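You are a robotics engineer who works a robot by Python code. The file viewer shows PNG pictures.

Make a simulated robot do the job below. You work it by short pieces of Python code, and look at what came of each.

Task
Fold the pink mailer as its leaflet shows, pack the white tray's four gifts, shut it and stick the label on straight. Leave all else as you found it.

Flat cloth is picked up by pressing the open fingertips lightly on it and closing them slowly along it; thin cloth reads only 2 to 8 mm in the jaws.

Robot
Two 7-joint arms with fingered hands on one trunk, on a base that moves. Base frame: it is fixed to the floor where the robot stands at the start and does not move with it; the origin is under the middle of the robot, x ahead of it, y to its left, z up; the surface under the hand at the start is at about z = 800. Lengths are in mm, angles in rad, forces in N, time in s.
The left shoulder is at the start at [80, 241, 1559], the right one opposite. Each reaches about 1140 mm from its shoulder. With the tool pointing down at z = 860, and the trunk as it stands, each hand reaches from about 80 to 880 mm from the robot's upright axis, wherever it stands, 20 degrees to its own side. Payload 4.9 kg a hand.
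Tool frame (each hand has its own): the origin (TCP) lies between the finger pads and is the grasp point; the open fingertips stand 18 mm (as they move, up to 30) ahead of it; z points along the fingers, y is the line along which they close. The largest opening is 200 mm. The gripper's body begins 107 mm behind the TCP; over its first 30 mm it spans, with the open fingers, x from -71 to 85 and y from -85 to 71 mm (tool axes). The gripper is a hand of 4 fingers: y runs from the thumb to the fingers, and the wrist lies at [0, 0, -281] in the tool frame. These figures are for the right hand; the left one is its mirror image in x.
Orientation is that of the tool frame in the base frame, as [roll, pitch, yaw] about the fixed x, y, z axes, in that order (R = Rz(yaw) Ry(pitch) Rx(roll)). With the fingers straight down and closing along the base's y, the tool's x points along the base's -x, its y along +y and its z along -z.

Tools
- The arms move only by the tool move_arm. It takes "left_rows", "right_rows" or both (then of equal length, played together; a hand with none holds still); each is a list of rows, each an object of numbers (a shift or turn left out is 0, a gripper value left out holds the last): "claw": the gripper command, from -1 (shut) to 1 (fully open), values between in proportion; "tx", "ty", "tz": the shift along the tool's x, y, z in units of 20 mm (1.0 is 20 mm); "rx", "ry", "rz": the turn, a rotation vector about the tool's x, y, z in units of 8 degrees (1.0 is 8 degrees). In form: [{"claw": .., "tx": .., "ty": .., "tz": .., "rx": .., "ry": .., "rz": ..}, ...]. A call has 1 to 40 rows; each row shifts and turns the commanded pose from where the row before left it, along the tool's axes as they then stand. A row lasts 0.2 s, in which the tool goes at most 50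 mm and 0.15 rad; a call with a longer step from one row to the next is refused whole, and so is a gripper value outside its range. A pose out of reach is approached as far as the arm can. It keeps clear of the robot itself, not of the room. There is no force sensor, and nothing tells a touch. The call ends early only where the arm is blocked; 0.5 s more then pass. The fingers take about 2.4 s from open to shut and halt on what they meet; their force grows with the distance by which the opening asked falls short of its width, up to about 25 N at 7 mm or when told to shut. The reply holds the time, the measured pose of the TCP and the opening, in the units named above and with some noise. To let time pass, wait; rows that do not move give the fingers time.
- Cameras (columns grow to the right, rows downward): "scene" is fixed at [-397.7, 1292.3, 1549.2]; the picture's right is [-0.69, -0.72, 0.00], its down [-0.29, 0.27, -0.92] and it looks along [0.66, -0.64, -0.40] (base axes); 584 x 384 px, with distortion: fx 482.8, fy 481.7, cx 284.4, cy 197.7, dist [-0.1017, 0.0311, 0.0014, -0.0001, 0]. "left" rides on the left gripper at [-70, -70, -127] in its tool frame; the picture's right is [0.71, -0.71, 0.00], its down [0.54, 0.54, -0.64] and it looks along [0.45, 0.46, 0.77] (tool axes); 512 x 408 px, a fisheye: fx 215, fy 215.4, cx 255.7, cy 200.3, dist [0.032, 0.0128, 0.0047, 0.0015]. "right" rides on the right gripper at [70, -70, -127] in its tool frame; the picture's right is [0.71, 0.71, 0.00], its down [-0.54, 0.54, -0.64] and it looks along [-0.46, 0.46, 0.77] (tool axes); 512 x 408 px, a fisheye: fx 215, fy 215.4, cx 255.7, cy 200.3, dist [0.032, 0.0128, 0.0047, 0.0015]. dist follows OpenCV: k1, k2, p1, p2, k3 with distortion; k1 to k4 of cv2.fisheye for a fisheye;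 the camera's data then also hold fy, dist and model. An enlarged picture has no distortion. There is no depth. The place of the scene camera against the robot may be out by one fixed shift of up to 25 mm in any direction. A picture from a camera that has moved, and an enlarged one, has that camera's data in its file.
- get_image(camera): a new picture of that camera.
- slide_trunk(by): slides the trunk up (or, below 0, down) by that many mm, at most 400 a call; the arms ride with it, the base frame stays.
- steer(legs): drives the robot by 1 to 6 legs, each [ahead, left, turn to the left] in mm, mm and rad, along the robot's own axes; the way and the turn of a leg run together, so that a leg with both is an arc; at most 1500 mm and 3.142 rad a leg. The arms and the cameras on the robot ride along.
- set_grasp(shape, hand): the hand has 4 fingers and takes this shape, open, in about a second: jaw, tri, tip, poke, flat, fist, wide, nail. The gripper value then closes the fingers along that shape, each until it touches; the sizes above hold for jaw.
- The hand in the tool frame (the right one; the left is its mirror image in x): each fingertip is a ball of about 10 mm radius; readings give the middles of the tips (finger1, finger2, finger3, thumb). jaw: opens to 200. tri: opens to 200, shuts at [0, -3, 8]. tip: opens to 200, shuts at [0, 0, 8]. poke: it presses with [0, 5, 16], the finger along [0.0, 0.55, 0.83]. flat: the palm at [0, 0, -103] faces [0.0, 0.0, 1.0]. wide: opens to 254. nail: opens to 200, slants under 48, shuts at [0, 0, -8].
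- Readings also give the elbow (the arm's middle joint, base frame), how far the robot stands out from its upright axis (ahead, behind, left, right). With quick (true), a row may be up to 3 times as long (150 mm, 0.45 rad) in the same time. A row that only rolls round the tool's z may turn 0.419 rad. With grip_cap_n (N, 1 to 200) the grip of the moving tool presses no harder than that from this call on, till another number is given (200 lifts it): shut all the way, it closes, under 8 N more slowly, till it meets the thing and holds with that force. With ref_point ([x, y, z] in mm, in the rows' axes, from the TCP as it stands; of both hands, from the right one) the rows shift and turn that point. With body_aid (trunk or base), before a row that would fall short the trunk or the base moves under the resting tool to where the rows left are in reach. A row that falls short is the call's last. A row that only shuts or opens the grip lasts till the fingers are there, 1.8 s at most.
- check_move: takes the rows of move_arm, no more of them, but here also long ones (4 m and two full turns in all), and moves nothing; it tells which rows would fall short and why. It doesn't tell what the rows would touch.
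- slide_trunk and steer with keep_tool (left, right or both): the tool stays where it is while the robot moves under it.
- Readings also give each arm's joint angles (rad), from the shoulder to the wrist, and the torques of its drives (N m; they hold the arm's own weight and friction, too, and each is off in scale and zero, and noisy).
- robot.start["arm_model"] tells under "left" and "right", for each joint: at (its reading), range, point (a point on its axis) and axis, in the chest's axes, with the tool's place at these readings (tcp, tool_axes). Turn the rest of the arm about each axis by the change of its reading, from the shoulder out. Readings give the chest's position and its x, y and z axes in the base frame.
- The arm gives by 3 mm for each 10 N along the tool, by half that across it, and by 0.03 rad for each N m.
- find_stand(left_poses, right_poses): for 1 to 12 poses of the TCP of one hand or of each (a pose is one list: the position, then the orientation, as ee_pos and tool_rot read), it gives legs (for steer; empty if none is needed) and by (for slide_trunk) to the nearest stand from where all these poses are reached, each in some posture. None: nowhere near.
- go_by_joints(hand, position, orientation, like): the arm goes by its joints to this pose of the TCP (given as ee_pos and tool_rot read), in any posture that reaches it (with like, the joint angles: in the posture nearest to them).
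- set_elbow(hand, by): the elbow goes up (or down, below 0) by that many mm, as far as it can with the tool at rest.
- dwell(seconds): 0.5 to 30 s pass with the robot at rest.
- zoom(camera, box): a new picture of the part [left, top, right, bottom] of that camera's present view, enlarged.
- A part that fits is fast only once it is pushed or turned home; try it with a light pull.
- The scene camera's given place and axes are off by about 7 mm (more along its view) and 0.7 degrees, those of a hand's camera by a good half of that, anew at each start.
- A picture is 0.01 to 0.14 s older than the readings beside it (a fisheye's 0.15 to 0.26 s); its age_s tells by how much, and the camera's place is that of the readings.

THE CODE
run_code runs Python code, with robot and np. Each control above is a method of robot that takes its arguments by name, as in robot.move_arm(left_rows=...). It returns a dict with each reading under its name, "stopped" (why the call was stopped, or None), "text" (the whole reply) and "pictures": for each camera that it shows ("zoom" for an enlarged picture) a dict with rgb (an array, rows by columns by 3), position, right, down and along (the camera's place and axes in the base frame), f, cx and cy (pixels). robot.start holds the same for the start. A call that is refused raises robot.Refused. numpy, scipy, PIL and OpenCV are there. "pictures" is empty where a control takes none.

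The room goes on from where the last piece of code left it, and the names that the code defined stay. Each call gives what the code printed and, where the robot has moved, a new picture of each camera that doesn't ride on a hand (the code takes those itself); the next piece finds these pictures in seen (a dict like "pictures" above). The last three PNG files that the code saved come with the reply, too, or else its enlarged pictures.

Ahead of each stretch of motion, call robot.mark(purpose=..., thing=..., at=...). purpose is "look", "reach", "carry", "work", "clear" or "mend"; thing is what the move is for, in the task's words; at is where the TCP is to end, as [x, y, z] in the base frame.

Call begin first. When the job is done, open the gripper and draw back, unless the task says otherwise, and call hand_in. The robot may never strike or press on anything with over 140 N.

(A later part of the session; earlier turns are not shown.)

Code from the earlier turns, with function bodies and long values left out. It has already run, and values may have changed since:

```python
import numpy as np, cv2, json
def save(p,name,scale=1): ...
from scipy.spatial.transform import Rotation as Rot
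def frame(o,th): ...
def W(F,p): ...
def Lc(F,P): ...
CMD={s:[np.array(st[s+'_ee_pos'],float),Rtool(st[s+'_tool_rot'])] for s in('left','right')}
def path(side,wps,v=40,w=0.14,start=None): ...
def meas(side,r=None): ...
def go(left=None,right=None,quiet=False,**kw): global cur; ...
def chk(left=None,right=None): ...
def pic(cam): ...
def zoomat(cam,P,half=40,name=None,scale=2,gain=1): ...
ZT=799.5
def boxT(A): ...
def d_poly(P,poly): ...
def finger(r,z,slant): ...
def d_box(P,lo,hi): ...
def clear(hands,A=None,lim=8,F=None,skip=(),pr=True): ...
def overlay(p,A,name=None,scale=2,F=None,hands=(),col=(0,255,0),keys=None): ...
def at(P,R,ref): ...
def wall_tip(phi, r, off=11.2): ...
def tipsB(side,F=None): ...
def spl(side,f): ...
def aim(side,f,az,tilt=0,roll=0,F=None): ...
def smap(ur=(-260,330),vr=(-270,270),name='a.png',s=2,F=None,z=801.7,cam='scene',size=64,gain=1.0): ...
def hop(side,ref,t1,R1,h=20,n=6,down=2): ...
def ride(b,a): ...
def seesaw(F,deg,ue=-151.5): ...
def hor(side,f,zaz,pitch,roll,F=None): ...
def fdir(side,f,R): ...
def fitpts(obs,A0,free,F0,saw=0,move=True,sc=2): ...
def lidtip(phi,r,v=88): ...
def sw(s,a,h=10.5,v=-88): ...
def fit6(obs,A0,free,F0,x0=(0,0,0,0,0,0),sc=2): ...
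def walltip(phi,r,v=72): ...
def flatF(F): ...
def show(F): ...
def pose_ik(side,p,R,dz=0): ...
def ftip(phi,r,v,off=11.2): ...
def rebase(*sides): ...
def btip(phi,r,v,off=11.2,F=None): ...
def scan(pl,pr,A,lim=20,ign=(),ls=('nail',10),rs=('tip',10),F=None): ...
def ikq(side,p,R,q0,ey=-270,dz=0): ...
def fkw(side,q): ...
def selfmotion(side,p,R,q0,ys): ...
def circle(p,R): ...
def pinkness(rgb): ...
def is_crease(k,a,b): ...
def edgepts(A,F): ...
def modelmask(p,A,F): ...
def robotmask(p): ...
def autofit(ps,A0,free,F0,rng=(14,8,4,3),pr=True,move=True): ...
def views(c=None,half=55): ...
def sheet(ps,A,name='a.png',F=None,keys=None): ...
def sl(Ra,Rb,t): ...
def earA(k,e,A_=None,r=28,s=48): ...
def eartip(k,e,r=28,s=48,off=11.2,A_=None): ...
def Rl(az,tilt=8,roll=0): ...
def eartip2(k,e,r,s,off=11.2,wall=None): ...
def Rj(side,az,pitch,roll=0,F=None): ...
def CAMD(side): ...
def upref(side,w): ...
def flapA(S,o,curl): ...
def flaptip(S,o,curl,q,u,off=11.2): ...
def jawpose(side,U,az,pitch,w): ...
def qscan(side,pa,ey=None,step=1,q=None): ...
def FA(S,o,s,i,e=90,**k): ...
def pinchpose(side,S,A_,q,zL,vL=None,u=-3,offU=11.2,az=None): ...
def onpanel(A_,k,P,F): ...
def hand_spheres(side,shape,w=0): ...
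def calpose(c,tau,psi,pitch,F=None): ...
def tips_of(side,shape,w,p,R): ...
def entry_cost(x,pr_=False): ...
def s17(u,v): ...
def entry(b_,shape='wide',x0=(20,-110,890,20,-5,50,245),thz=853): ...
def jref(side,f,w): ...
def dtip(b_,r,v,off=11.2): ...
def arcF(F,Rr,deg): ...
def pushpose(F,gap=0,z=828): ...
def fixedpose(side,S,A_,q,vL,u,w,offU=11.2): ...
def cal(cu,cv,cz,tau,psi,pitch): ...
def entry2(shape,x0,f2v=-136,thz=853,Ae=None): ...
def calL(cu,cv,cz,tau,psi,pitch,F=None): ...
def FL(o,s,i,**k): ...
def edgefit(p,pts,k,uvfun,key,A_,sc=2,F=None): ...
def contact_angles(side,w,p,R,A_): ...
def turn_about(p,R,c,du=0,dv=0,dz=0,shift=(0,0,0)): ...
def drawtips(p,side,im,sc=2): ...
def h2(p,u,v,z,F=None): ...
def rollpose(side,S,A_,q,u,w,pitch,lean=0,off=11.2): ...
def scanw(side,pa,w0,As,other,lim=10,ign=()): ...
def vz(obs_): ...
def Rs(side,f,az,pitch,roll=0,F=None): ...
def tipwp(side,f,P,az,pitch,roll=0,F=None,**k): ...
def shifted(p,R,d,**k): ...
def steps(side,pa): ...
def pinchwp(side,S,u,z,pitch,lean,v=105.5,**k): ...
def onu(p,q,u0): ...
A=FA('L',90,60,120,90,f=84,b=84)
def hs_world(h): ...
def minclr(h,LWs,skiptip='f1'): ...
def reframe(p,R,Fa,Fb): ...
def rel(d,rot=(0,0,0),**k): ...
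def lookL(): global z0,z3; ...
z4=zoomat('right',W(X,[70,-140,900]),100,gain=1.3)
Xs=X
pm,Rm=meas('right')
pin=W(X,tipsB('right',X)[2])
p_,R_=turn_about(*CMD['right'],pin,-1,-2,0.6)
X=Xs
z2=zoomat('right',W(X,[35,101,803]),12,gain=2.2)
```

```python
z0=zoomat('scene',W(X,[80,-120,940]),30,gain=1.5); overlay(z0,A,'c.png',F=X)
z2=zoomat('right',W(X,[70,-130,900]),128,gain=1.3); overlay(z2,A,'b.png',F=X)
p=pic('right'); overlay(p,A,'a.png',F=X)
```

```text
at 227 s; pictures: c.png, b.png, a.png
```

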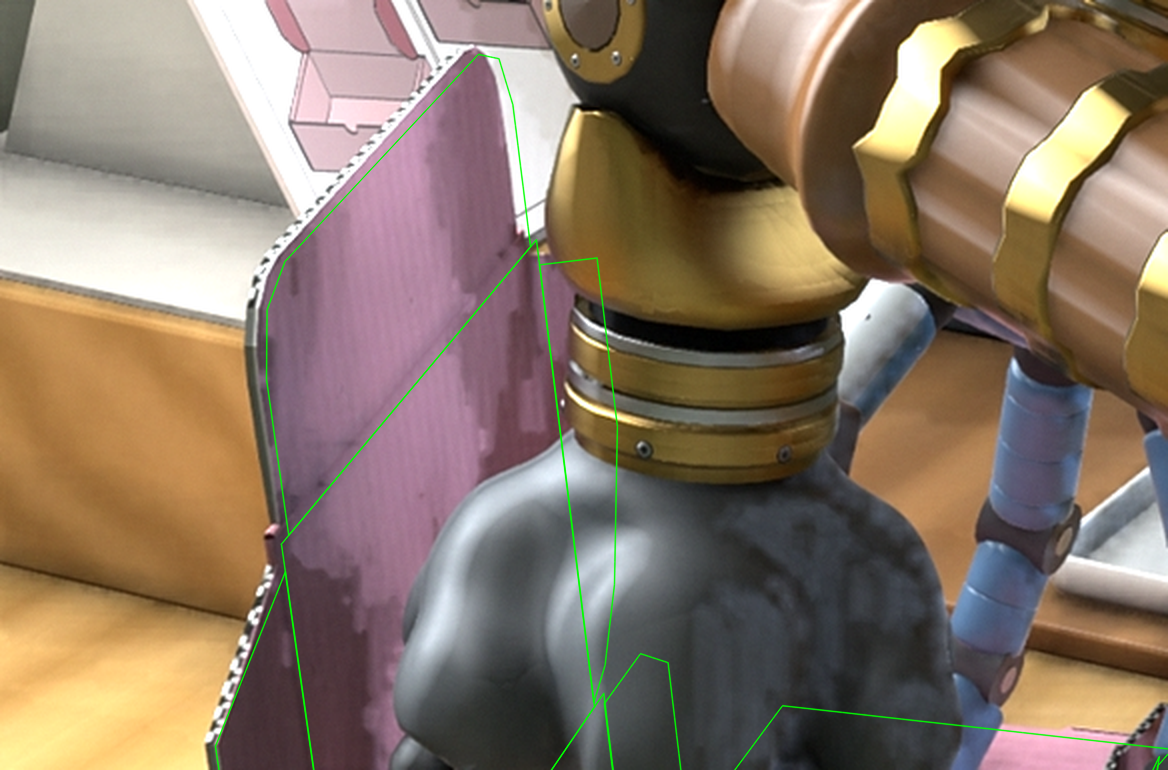

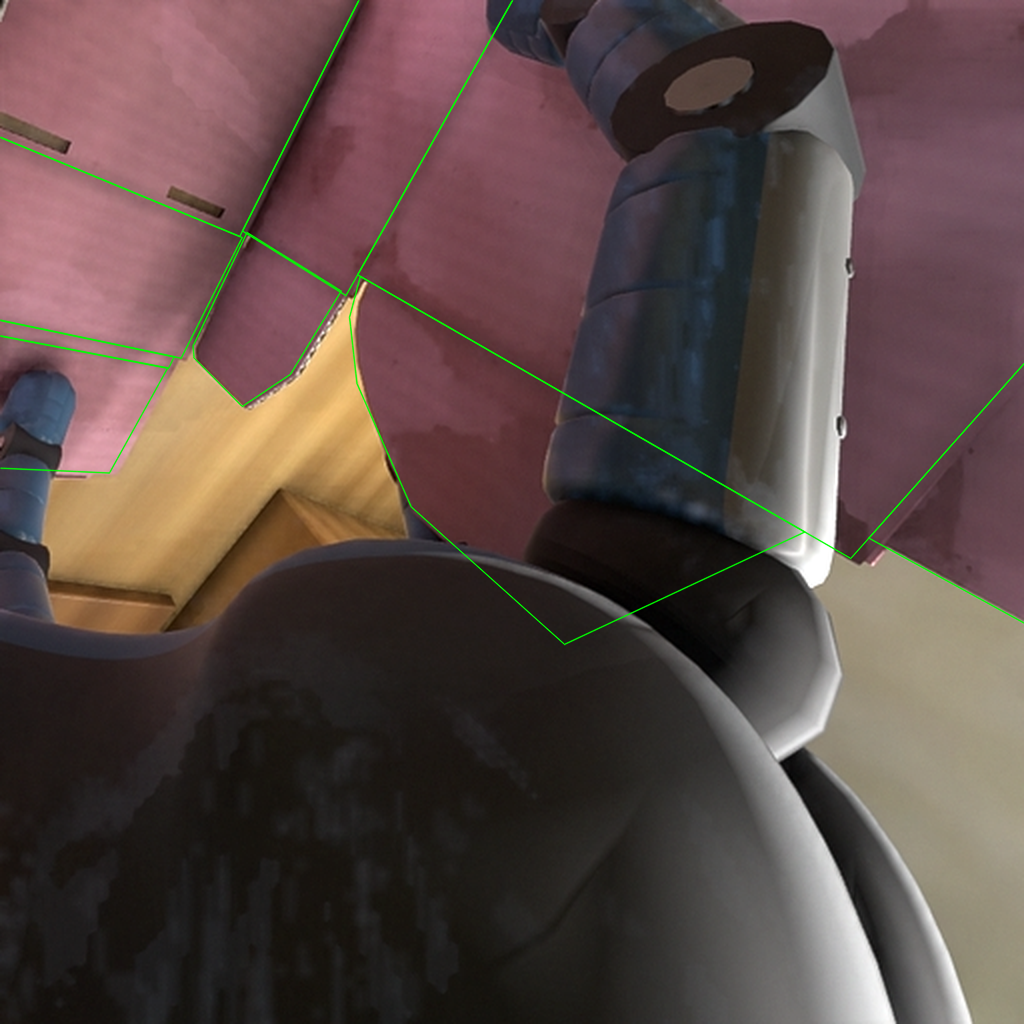

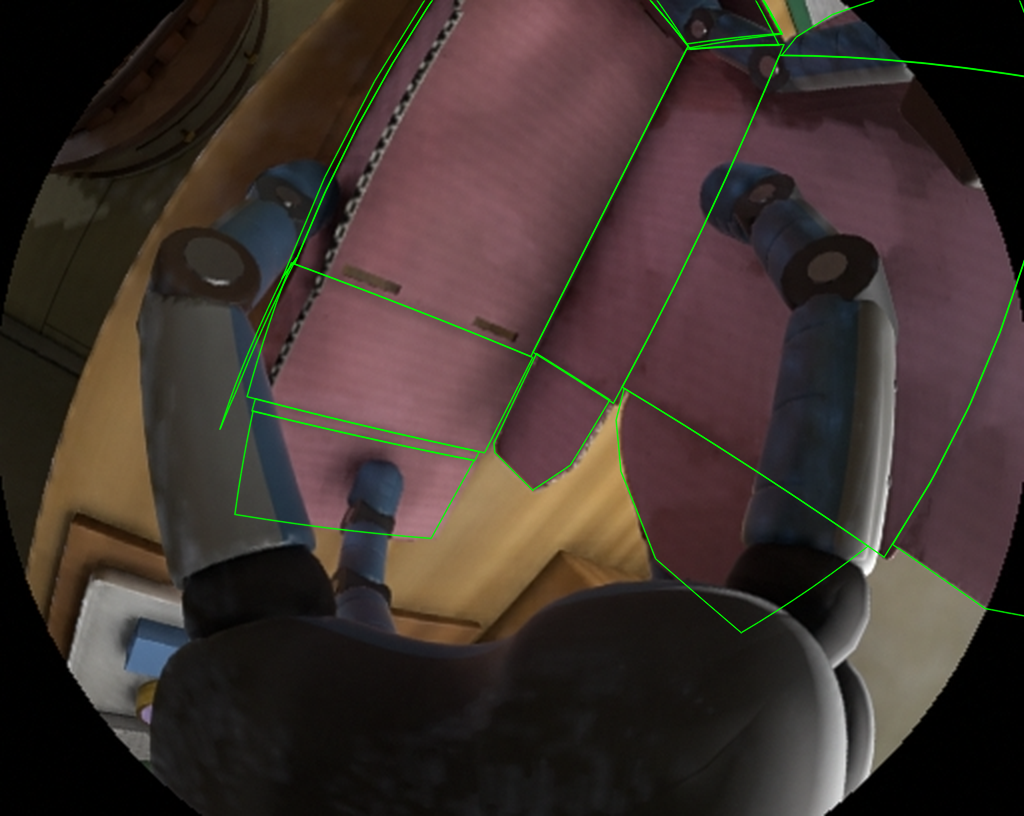

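```python
pin=W(X,tipsB('right',X)[2])
p_,R_=turn_about(*CMD['right'],pin,0,-4.5,-0.5)
go(None,path('right',[dict(p=p_,R=R_,n=3)]))
lookL()
z2=zoomat('right',W(X,[35,101,803]),12,gain=2.2); save(z2,'b.png',2)
```

```text
t 227.7 stopped: None
left B [-75.9 124.8 848.1] err [2.5 0.5 3.3] [ 0.1 -0.6 -0.1] w 32.2 tips [[-22.3, -1.6, 5.9], [0.2, 14.3, 4.6], [12.8, 0.8, 5.1], [-0.3, -23.9, 4.6]] 
    q [1.065, 0.098, -1.445, 1.689, -0.009, -1.7, 1.419] tq [-1.6, 2.72, 2.19, 10.69, 0.17, 0.01, 0.38] elbow [-473.  252. 1115.]
right B [-13.6 -84.2 867.8] err [-0.7 -2.3  4.8] [-0.5  0.8  0.6] w 175.8 tips [[98.2, -0.5, 8.6], [1.0, 96.7, 8.6], [-97.5, 0.0, 8.4], [0.0, -96.9, 8.0]] 
    q [-0.126, -0.021, 0.047, 1.674, 0.49, -1.339, -0.01] tq [-0.64, 10.33, 0.07, 9.98, -0.47, 0.42, 0.13] elbow [-500. -251. 1112.]
[[  26.8  -20.4  906.2]
 [ 106.5 -131.   888.7]
 [   7.  -192.5  815.3]
 [ -72.4  -81.8  833.4]]
[[ 20.1  91.4 841.7]
 [ 15.2 118.3 845. ]
 [ -3.2 117.8 843.3]
 [-11.3  91.1 841. ]]
['time: 227.7']
at 228 s; pictures: scene, c.png, a.png, b.png
```

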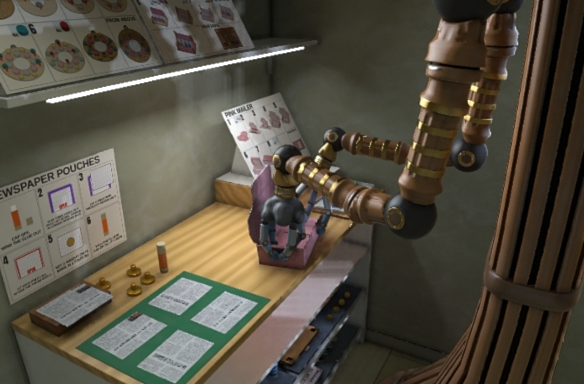

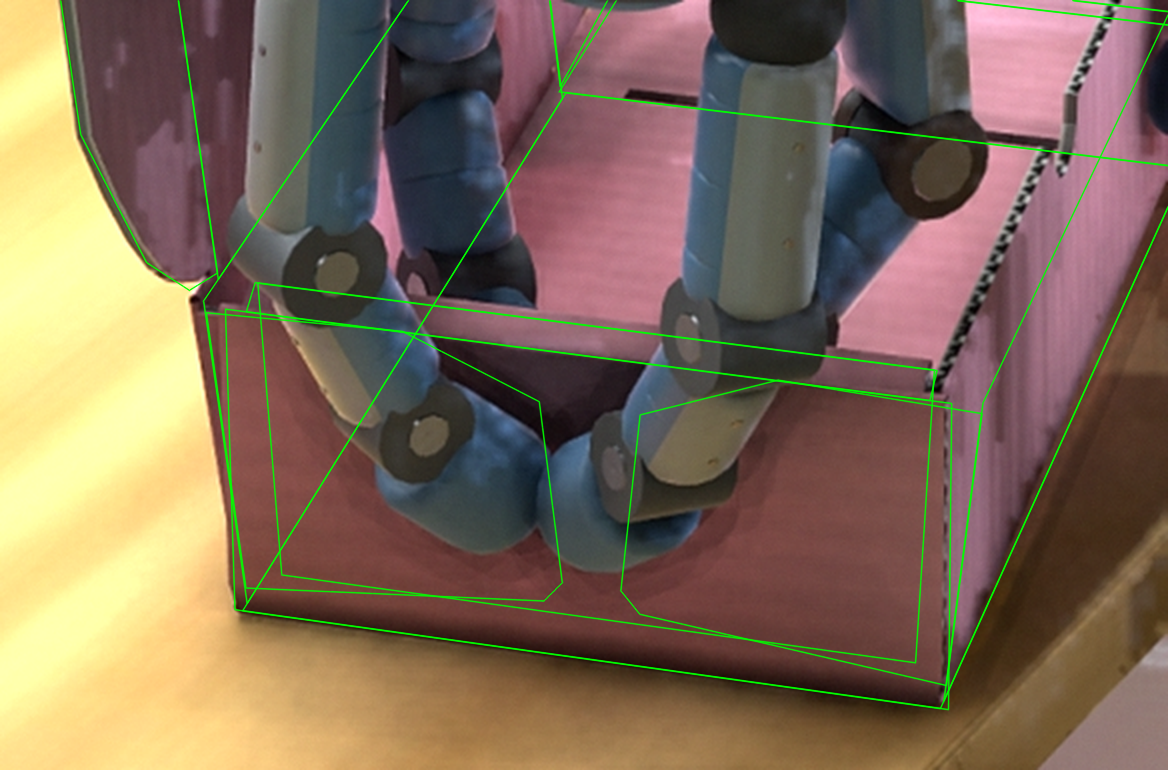

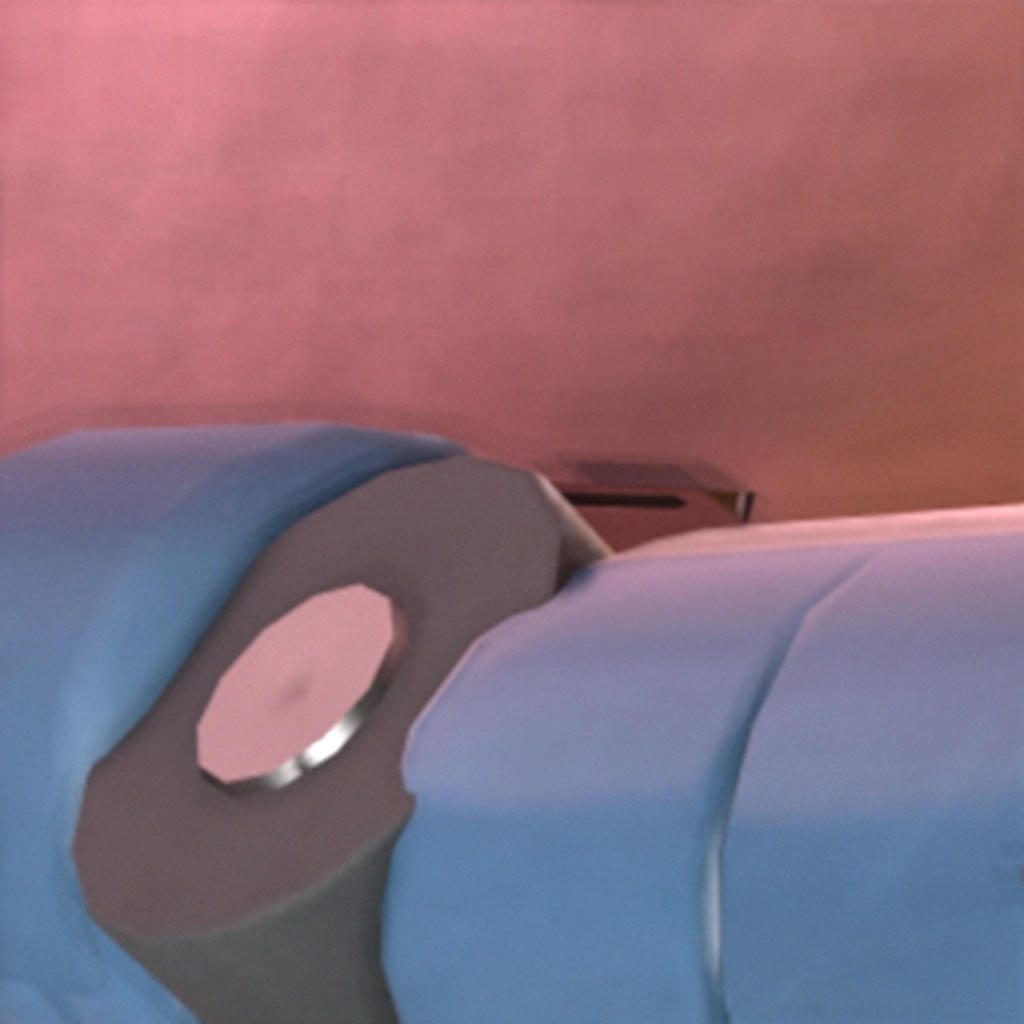

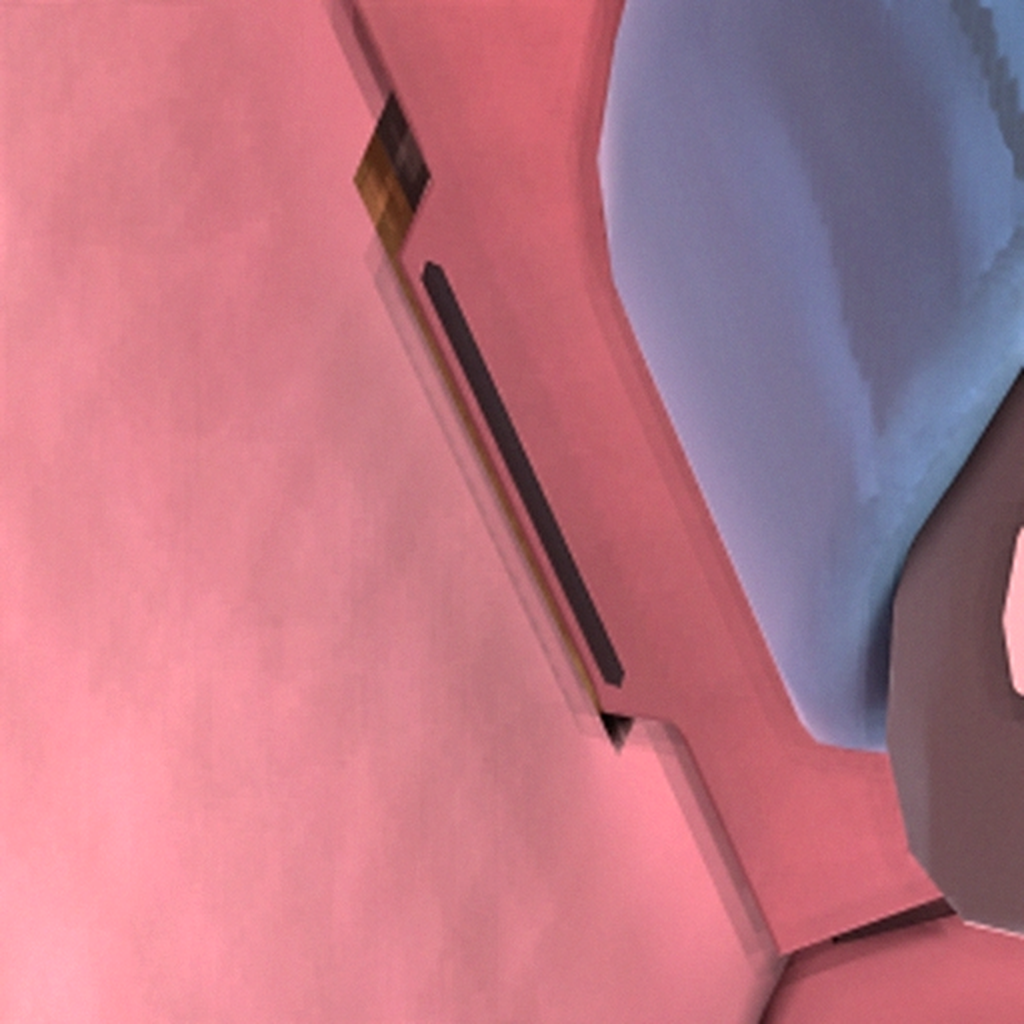

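```python
pm,Rm=meas('right'); pin=W(X,tipsB('right',X)[2])
for du,dv,dz,sh in [(0,-5,-1,(0,0,0)),(0,-5,-2,(0,0,0)),(-1,-5,-2,(0,0,0)),(0,-3,-3,(0,0,0))]:
    p_,R_=turn_about(pm,Rm,pin,du,dv,dz,sh); print((du,dv,dz),tips_of('right','jaw',176,p_,R_))
    S,N=hand_spheres('right','jaw',176); P=Lc(X,S[:,:3]@R_.T+p_)-[0,0,ZT]; P0=Lc(X,S[:,:3]@Rm.T+pm)-[0,0,ZT]
    idx=[i for i,n in enumerate(N) if n=='f2.prox']; print('   link',P0[idx[2]].round(),'->',P[idx[2]].round())
    o=clear([('left','jaw',14,*meas('left')),('right','jaw',176,p_,R_)],dict(A,f=90),lim=20,pr=False); print('    ',[x for x in o if not x[1].startswith(('l:','r:f3.tip'))])
```

```text
(0, -5, -1) {'f1': array([ 22. , -21.2, 908.3]), 'f2': array([ 101.6, -134.2,  897.6]), 'f3': array([   6.8, -193.1,  815.4]), 'th': array([-72.8, -80.2, 826.1])}
   link [  60. -161.  154.] -> [  48. -162.  158.]
     [(-11.6, 'r:f2.mid', 'dR'), (-4.9, 'r:th.tip', 'f'), (9.9, 'cam', 'f1.mid'), (12.9, 'r:th.dist', 'eFR'), (15.1, 'r:th.tip', 'base')]
(0, -5, -2) {'f1': array([ 25. , -21.6, 908.5]), 'f2': array([ 102.6, -135.9,  897.6]), 'f3': array([   6.8, -193.1,  815.4]), 'th': array([-70.8, -78.8, 826.2])}
   link [  60. -161.  154.] -> [  48. -163.  158.]
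     [(-10.8, 'r:f2.mid', 'dR'), (-6.9, 'r:th.tip', 'f'), (9.9, 'cam', 'f1.mid'), (12.7, 'r:th.mid', 'eFR'), (14.8, 'r:th.tip', 'base')]
(-1, -5, -2) {'f1': array([ 25.1, -20. , 905.5]), 'f2': array([ 102.6, -134.5,  896.6]), 'f3': array([   6.8, -193.1,  815.4]), 'th': array([-70.7, -78.6, 824.3])}
   link [  60. -161.  154.] -> [  48. -160.  158.]
     [(-10.7, 'r:f2.mid', 'dR'), (-7.0, 'r:th.tip', 'f'), (9.2, 'cam', 'f1.mid'), (12.8, 'r:th.tip', 'base'), (13.1, 'r:th.mid', 'eFR')]
(0, -3, -3) {'f1': array([ 31.2, -22.1, 907.9]), 'f2': array([ 106.4, -137.7,  894.3]), 'f3': array([   6.8, -193.1,  815.4]), 'th': array([-68.4, -77.5, 829. ])}
   link [  60. -161.  154.] -> [  54. -164.  157.]
     [(-9.3, 'r:th.tip', 'f'), (-7.9, 'r:f2.mid', 'dR'), (10.8, 'cam', 'f1.mid'), (10.9, 'r:th.mid', 'eFR'), (17.3, 'r:th.tip', 'base')]
at 228 s; pictures: none, as the robot has not moved
```

```python
p_,R_=turn_about(*CMD['right'],pin,0,-5,-0.3)
go(None,path('right',[dict(p=p_,R=R_,n=3)]))
lookL()
z2=zoomat('right',W(X,[35,101,803]),12,gain=2.2); save(z2,'b.png',2)
```

```text
t 228.7 stopped: None
left B [-76.1 124.8 848.1] err [2.3 0.4 3.3] [ 0.1 -0.6 -0.1] w 31.9 tips [[-22.3, -1.6, 5.9], [0.2, 14.3, 4.6], [12.8, 0.8, 5.1], [-0.3, -23.9, 4.6]] 
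    q [1.063, 0.099, -1.445, 1.689, -0.009, -1.7, 1.421] tq [-2.0, 2.93, 3.01, 11.18, 0.13, -0.15, 0.36] elbow [-473.  252. 1115.]
right B [-17.5 -84.8 867.7] err [-0.9 -1.9  4.1] [-1.1  0.5  0.2] w 177.2 tips [[98.2, -0.5, 8.6], [0.7, 98.1, 8.4], [-97.8, -1.2, 8.2], [0.0, -96.9, 8.0]] 
    q [-0.124, -0.075, 0.045, 1.709, 0.508, -1.237, -0.052] tq [0.22, 8.8, 1.15, 9.45, -0.71, 0.63, 0.09] elbow [-527. -252. 1109.]
[[  20.6  -19.7  906.3]
 [ 101.3 -132.2  897.5]
 [   5.8 -192.6  815.2]
 [ -72.5  -80.9  825.5]]
[[ 19.9  91.4 841.7]
 [ 15.  118.3 845. ]
 [ -3.4 117.8 843.3]
 [-11.5  91.1 841. ]]
['time: 228.7']
at 229 s; pictures: scene, c.png, a.png, b.png
```

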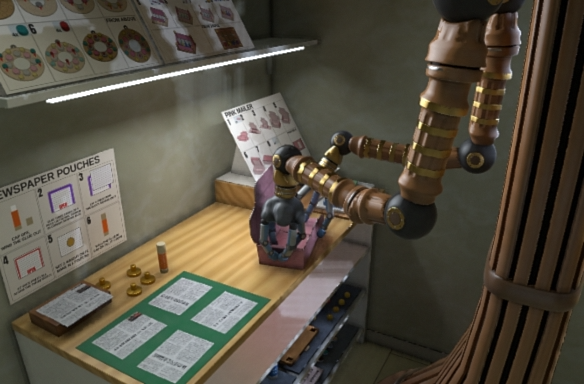

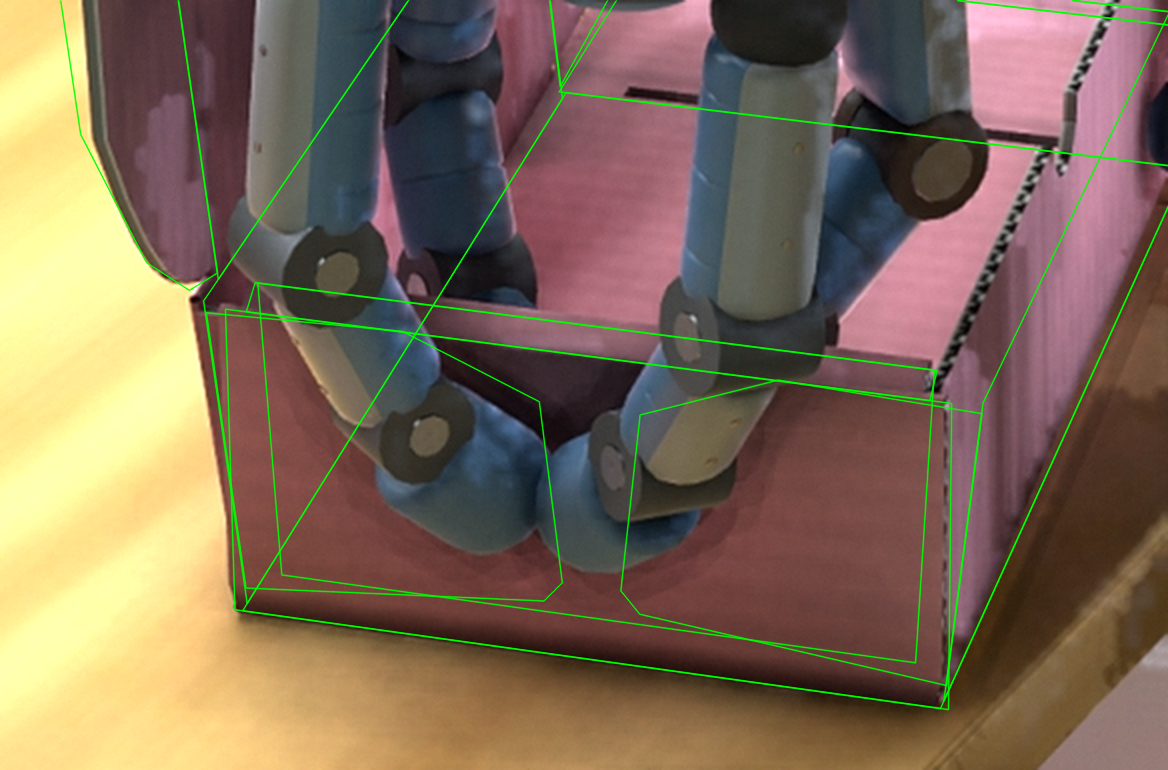

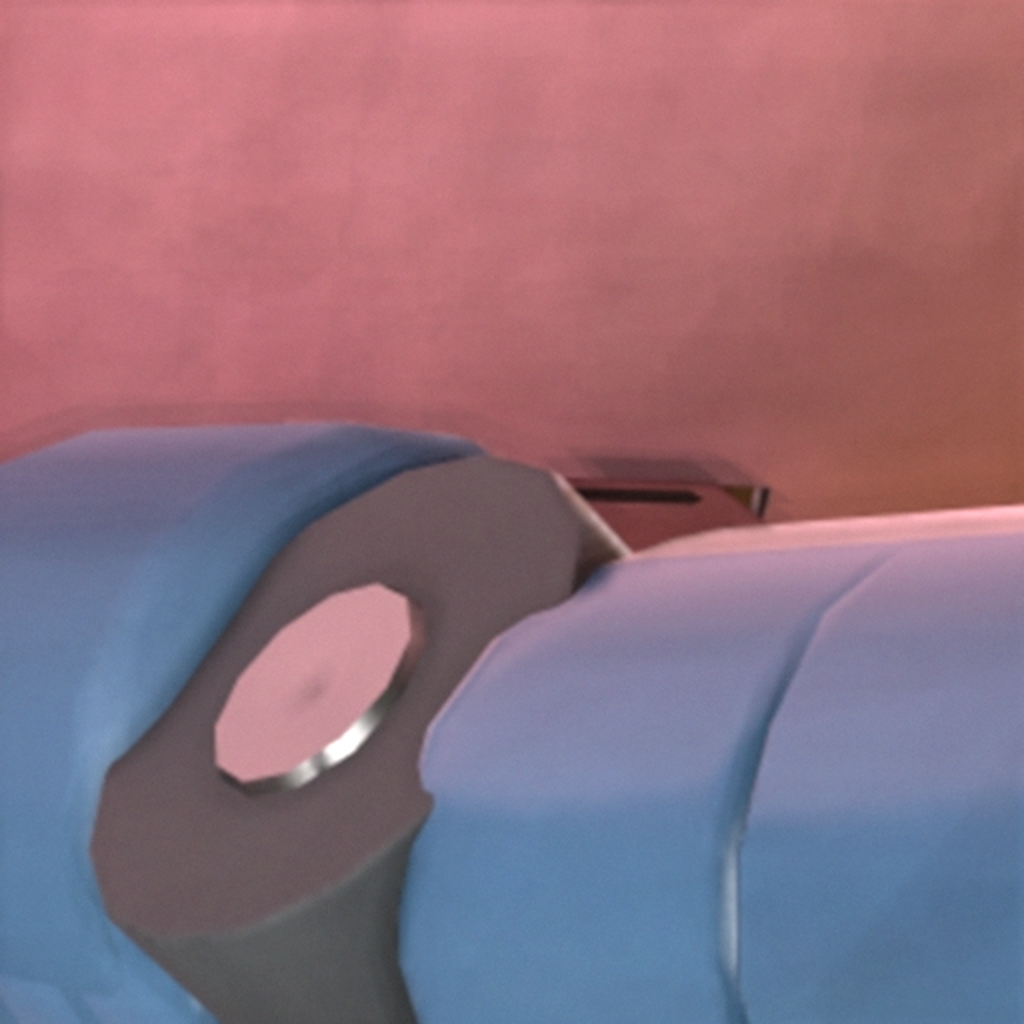

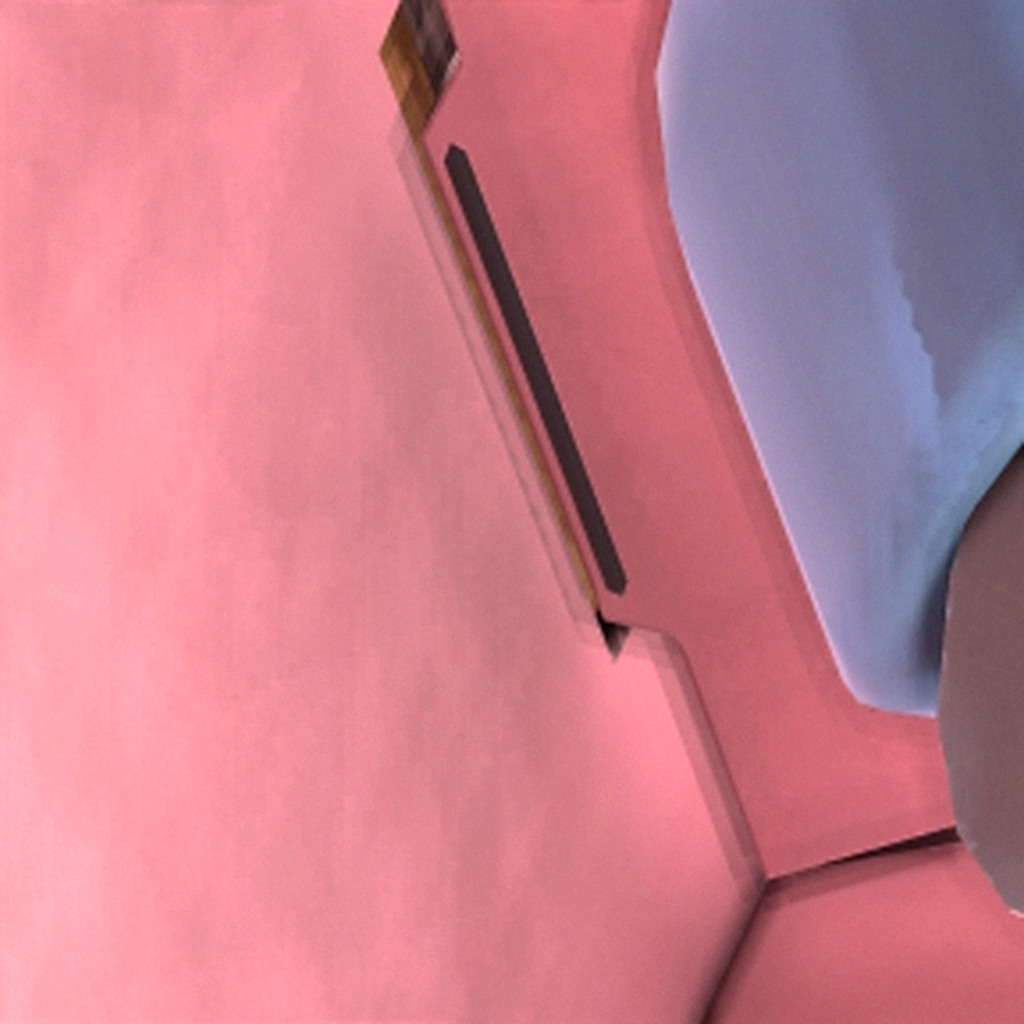

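```python
d=shifted(*CMD['left'],(0,3.5,2),n=2)
robot.mark(purpose='work',thing='mailer left side wall',at=d['p'].tolist())
go(path('left',[d]),None)
lookL()
z2=zoomat('right',W(X,[35,101,803]),12,gain=2.2); save(z2,'b.png',2)
```

```text
t 229.6 stopped: None
left B [-77.6 126.4 848.1] err [ 1.6 -1.4  1.3] [-0.  -0.7 -0.1] w 30.9 tips [[-23.5, -2.9, 6.3], [0.3, 12.5, 6.0], [10.9, 0.3, 4.5], [0.9, -24.9, 4.8]] 
    q [1.089, 0.082, -1.45, 1.696, -0.024, -1.7, 1.398] tq [0.48, 3.86, 3.16, 11.96, -1.11, -1.2, 0.31] elbow [-479.  246. 1114.]
right B [-17.5 -84.5 867.5] err [-0.9 -1.6  3.9] [-1.4  0.3  0. ] w 176.0 tips [[98.2, -0.5, 8.6], [-0.2, 98.6, 7.2], [-97.8, -1.2, 8.2], [0.4, -97.6, 7.8]] 
    q [-0.126, -0.079, 0.042, 1.714, 0.503, -1.232, -0.047] tq [1.69, 8.81, 2.26, 9.27, -0.75, 0.68, 0.07] elbow [-531. -252. 1110.]
[[  20.8  -19.2  905.6]
 [ 101.1 -133.3  898.4]
 [   5.8 -192.6  815.5]
 [ -73.   -80.2  825. ]]
[[ 18.7  91.6 841.2]
 [ 12.7 119.2 843.4]
 [ -3.5 117.9 843.8]
 [-14.1  93.2 840.7]]
['time: 229.6']
at 230 s; pictures: scene, c.png, a.png, b.png
```

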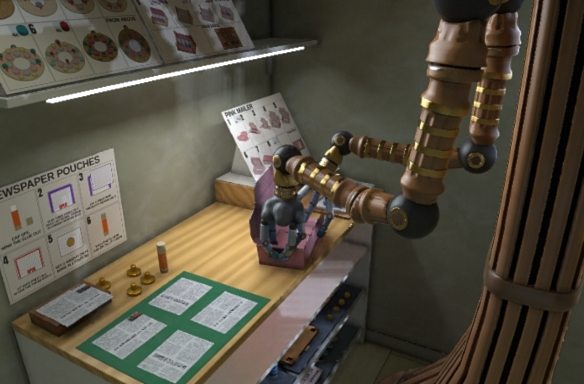

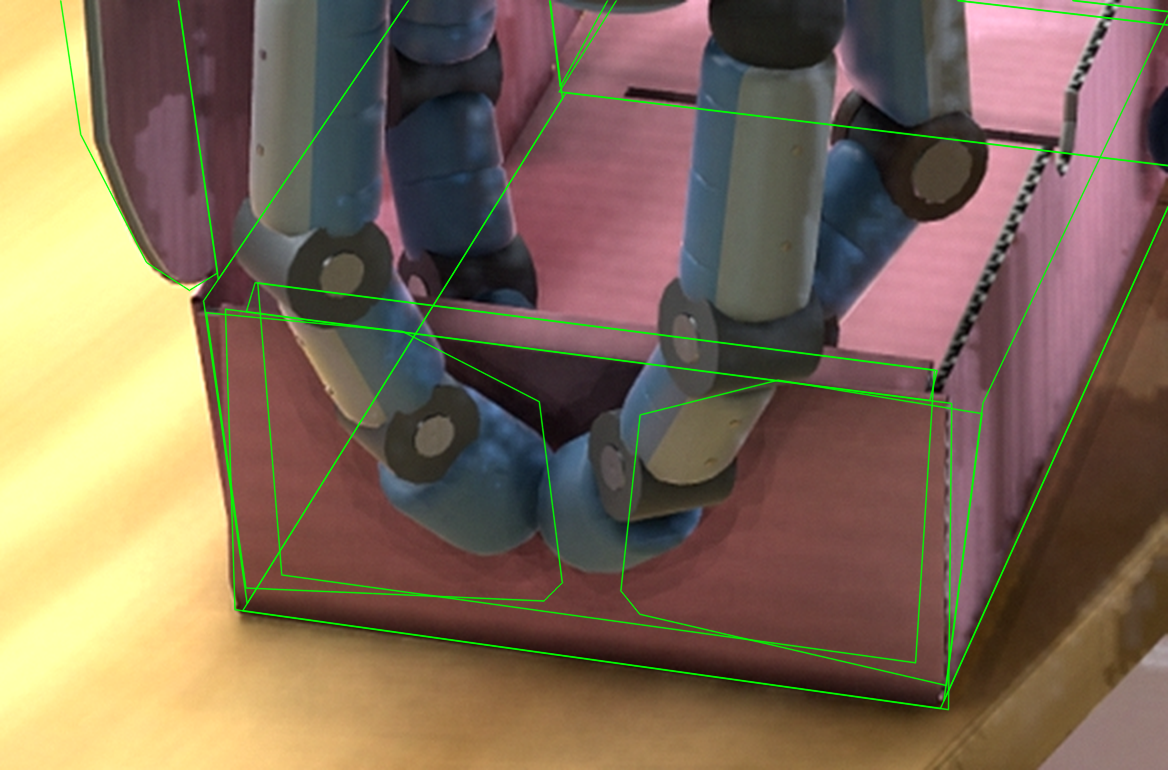

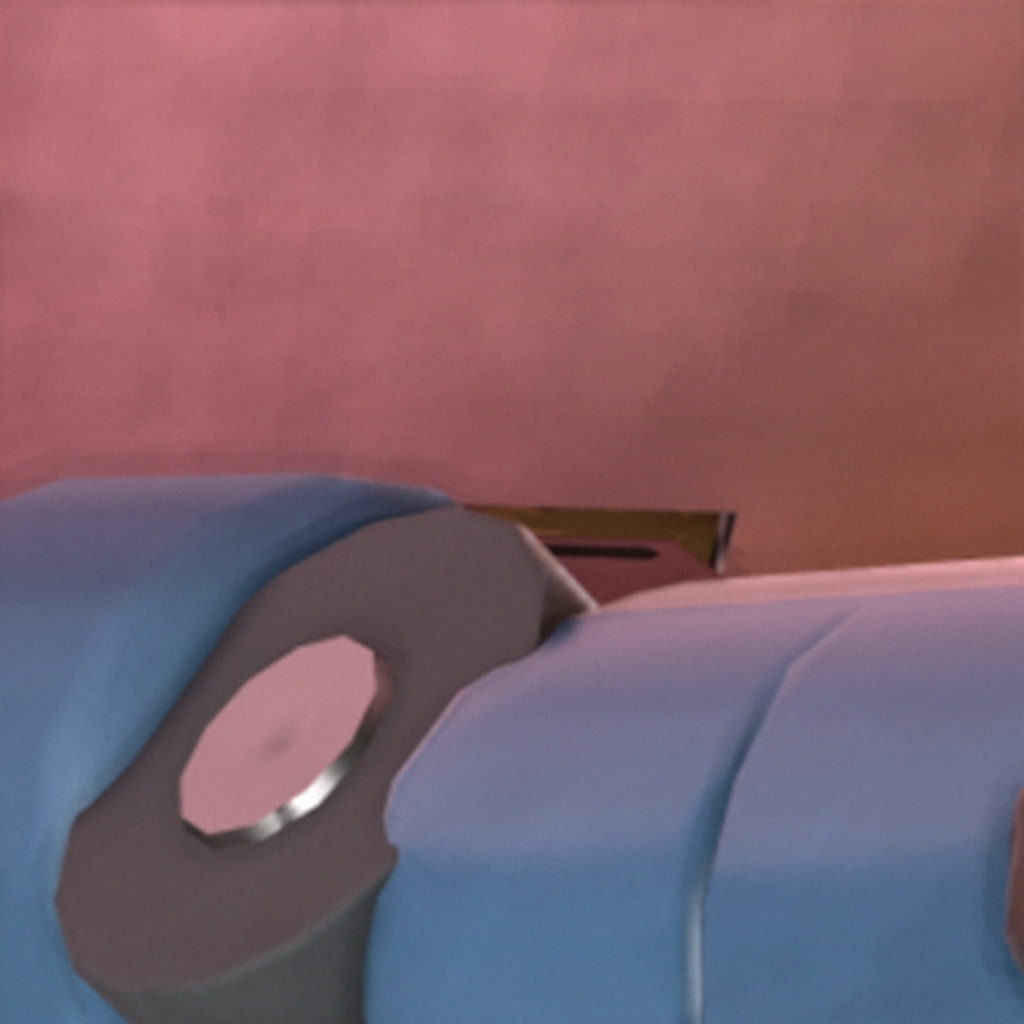

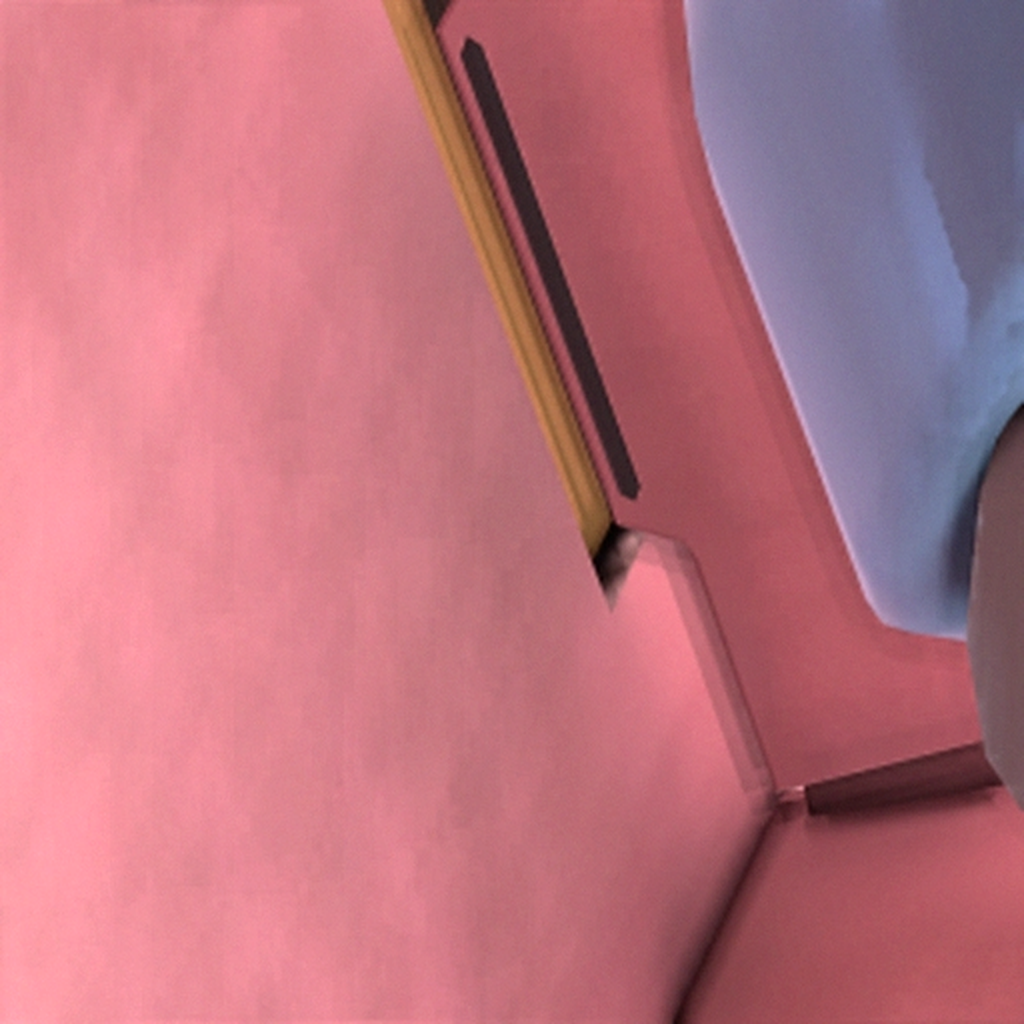

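```python
d=shifted(*CMD['left'],(0,4,0),n=2)
go(path('left',[d]),None)
lookL()
```

```text
t 230.5 stopped: None
left B [-78.8 126.8 848.7] err [ 1.4 -4.8  1.9] [-0.2 -0.5  0. ] w 31.3 tips [[-23.5, -2.9, 6.3], [0.0, 12.0, 5.3], [10.9, 0.3, 4.5], [-0.1, -24.7, 5.7]] 
    q [1.119, 0.061, -1.457, 1.7, -0.042, -1.698, 1.372] tq [1.32, 6.12, 4.92, 10.45, -1.84, -1.75, 0.32] elbow [-485.  240. 1115.]
right B [-17.8 -84.3 867.3] err [-1.3 -1.4  3.7] [-1.1  0.5  0. ] w 177.5 tips [[98.2, -0.5, 8.6], [-0.4, 98.1, 8.0], [-97.2, -0.1, 7.8], [0.4, -97.6, 7.8]] 
    q [-0.126, -0.08, 0.044, 1.712, 0.508, -1.23, -0.051] tq [1.99, 8.83, 2.65, 10.18, -1.15, 0.71, 0.09] elbow [-529. -253. 1108.]
[[  20.6  -19.2  905.9]
 [ 100.7 -132.9  897. ]
 [   6.2 -191.9  815.8]
 [ -73.3  -79.6  825.1]]
[[ 17.7  92.3 841.8]
 [ 11.4 119.3 844.6]
 [ -4.6 118.6 844.4]
 [-14.3  93.4 840.5]]
['time: 230.5']
at 230 s; pictures: scene, c.png, a.png
```

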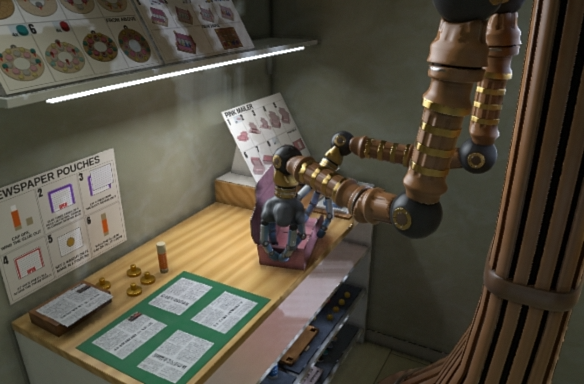

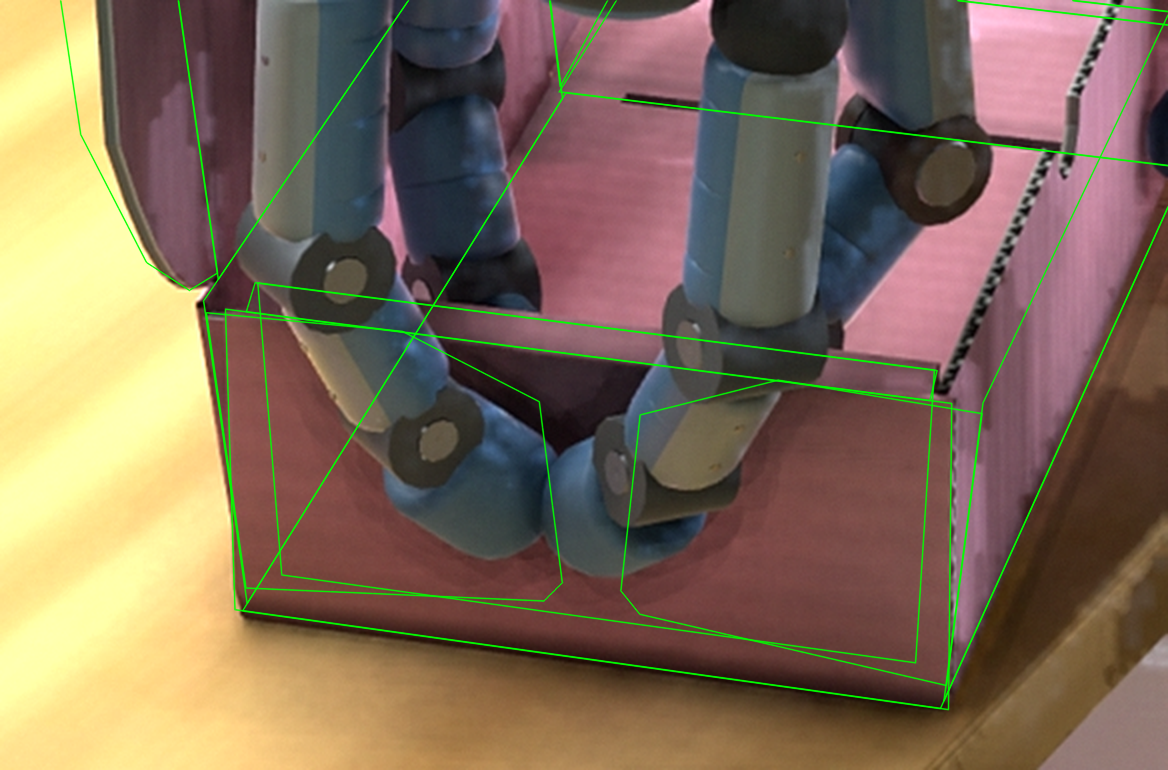

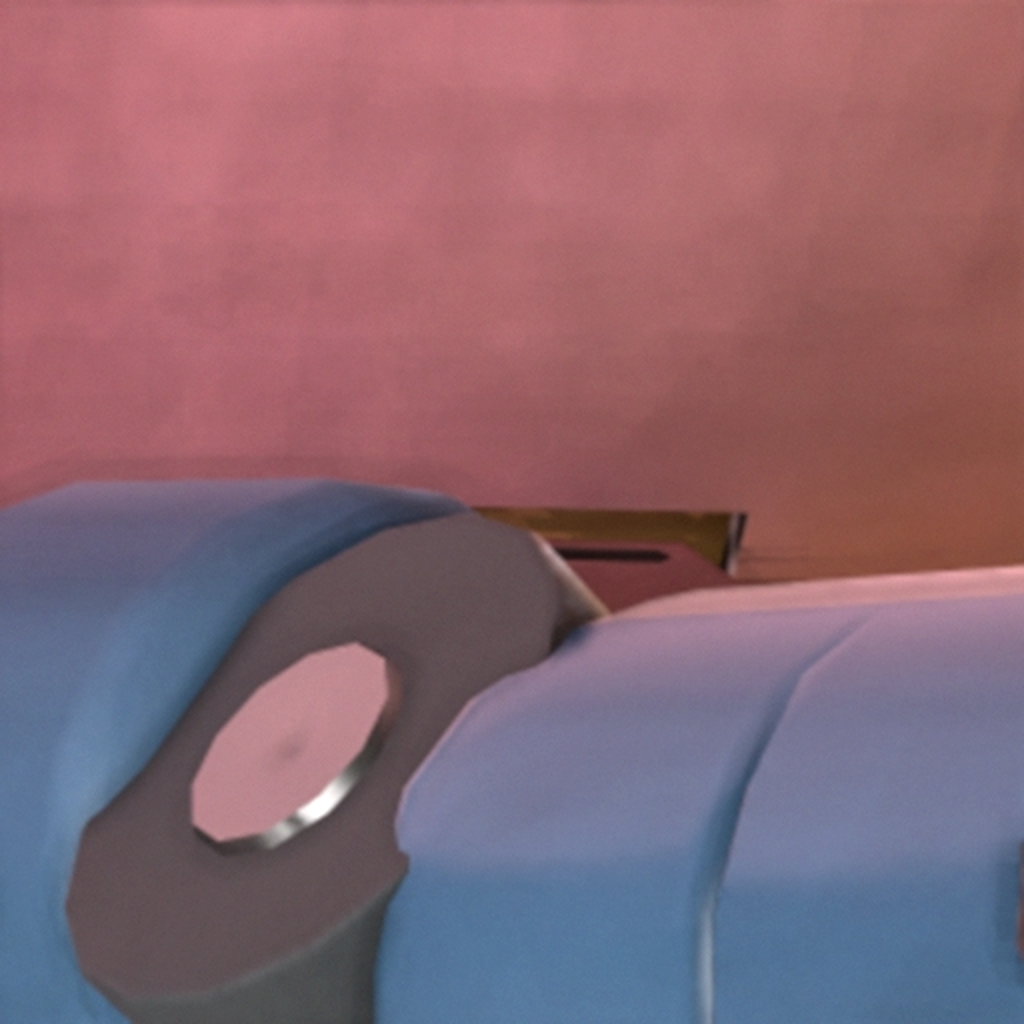

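```python
X=frame(W(X,[0.5,0.5,0]),X['th']+np.radians(0.6))
A.update(f=91,b=84.5,lid=6.5)
def lowref(side,w): return -CAMD(side)*(w/2+10)/2**.5+[0,0,8]
def outwp(side,S,u,v,z,pitch,lean,w,**k):
    sg=1 if S=='L' else -1
    R=Rot.from_rotvec(X['R']@np.array([0,1.,0])*np.radians(-lean)).as_matrix()@Rj(side,-90*sg,pitch)
    return dict(p=at(W(X,[u,sg*v,ZT+z]),R,lowref(side,w)),R=R,ref=lowref(side,w),**k)
Rnow=('right','jaw',177,*meas('right'))
print(tips_of('left','jaw',50,*CMD['left']))
wps=[outwp('left','L',-3,123,52,92,2,50,n=2),outwp('left','L',-9,121,66,88,1,50,n=1),outwp('left','L',-12,116,77,87,0,50,n=1),outwp('left','L',-13,109,82,87,0,50,n=1),outwp('left','L',-13,106,80,87,0,50,n=1),outwp('left','L',-13,106,72,87,0,50,n=2)]
pl_=path('left',wps); print(steps('left',pl_))
for p_,R_,g in pl_:
    print(tips_of('left','jaw',50,p_,R_)['th'],[x for x in clear([('left','jaw',50,p_,R_),Rnow],A,lim=12,pr=False) if not x[1].startswith('r:') and x[2] not in('iL','sL','oL','eFL','eBL')])
chk(pl_)
```

```text
{'f1': array([ 28.2,  90.7, 838. ]), 'f2': array([ 28.5, 140. , 842.3]), 'f3': array([-20.9, 140.5, 839.7]), 'th': array([-21.2,  91.1, 835.4])}
[(11, np.float64(1.6)), (11, np.float64(1.6)), (17, np.float64(4.1)), (13, np.float64(1.4)), (9, np.float64(0.0)), (4, np.float64(0.0)), (4, np.float64(0.0)), (4, np.float64(0.0))]
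[-24.4  82.3 842.1] [(-0.0, 'l:palm', 'dL'), (0.0, 'l:palm', 'lid'), (2.0, 'l:palm', 't'), (15.3, 'cam', 'f1.prox')]
[-27.7  73.5 848.9] [(2.0, 'l:palm', 'lid'), (2.1, 'l:palm', 't'), (2.5, 'l:palm', 'dL'), (16.4, 'cam', 'f1.prox')]
[-33.8  71.5 866.8] [(6.5, 'l:palm', 't'), (7.8, 'l:palm', 'lid'), (10.7, 'l:palm', 'dL')]
[-36.7  66.6 879.1] [(6.3, 'l:palm', 't')]
[-37.7  59.6 884.1] [(6.7, 'l:palm', 't')]
[-37.7  56.6 882.1] [(6.7, 'l:palm', 't')]
[-37.7  56.6 878.1] [(6.8, 'l:palm', 't')]
[-37.7  56.6 874.1] [(6.9, 'l:palm', 't'), (11.3, 'l:palm', 'lid')]
every row is in reach
left fingertips at the last pose, as now bent (base frame): [[498.0, 420.0, 876.0], [479.0, 441.0, 876.0], [465.0, 432.0, 876.0], [470.0, 405.0, 876.0]]
at 230 s; pictures: scene
```

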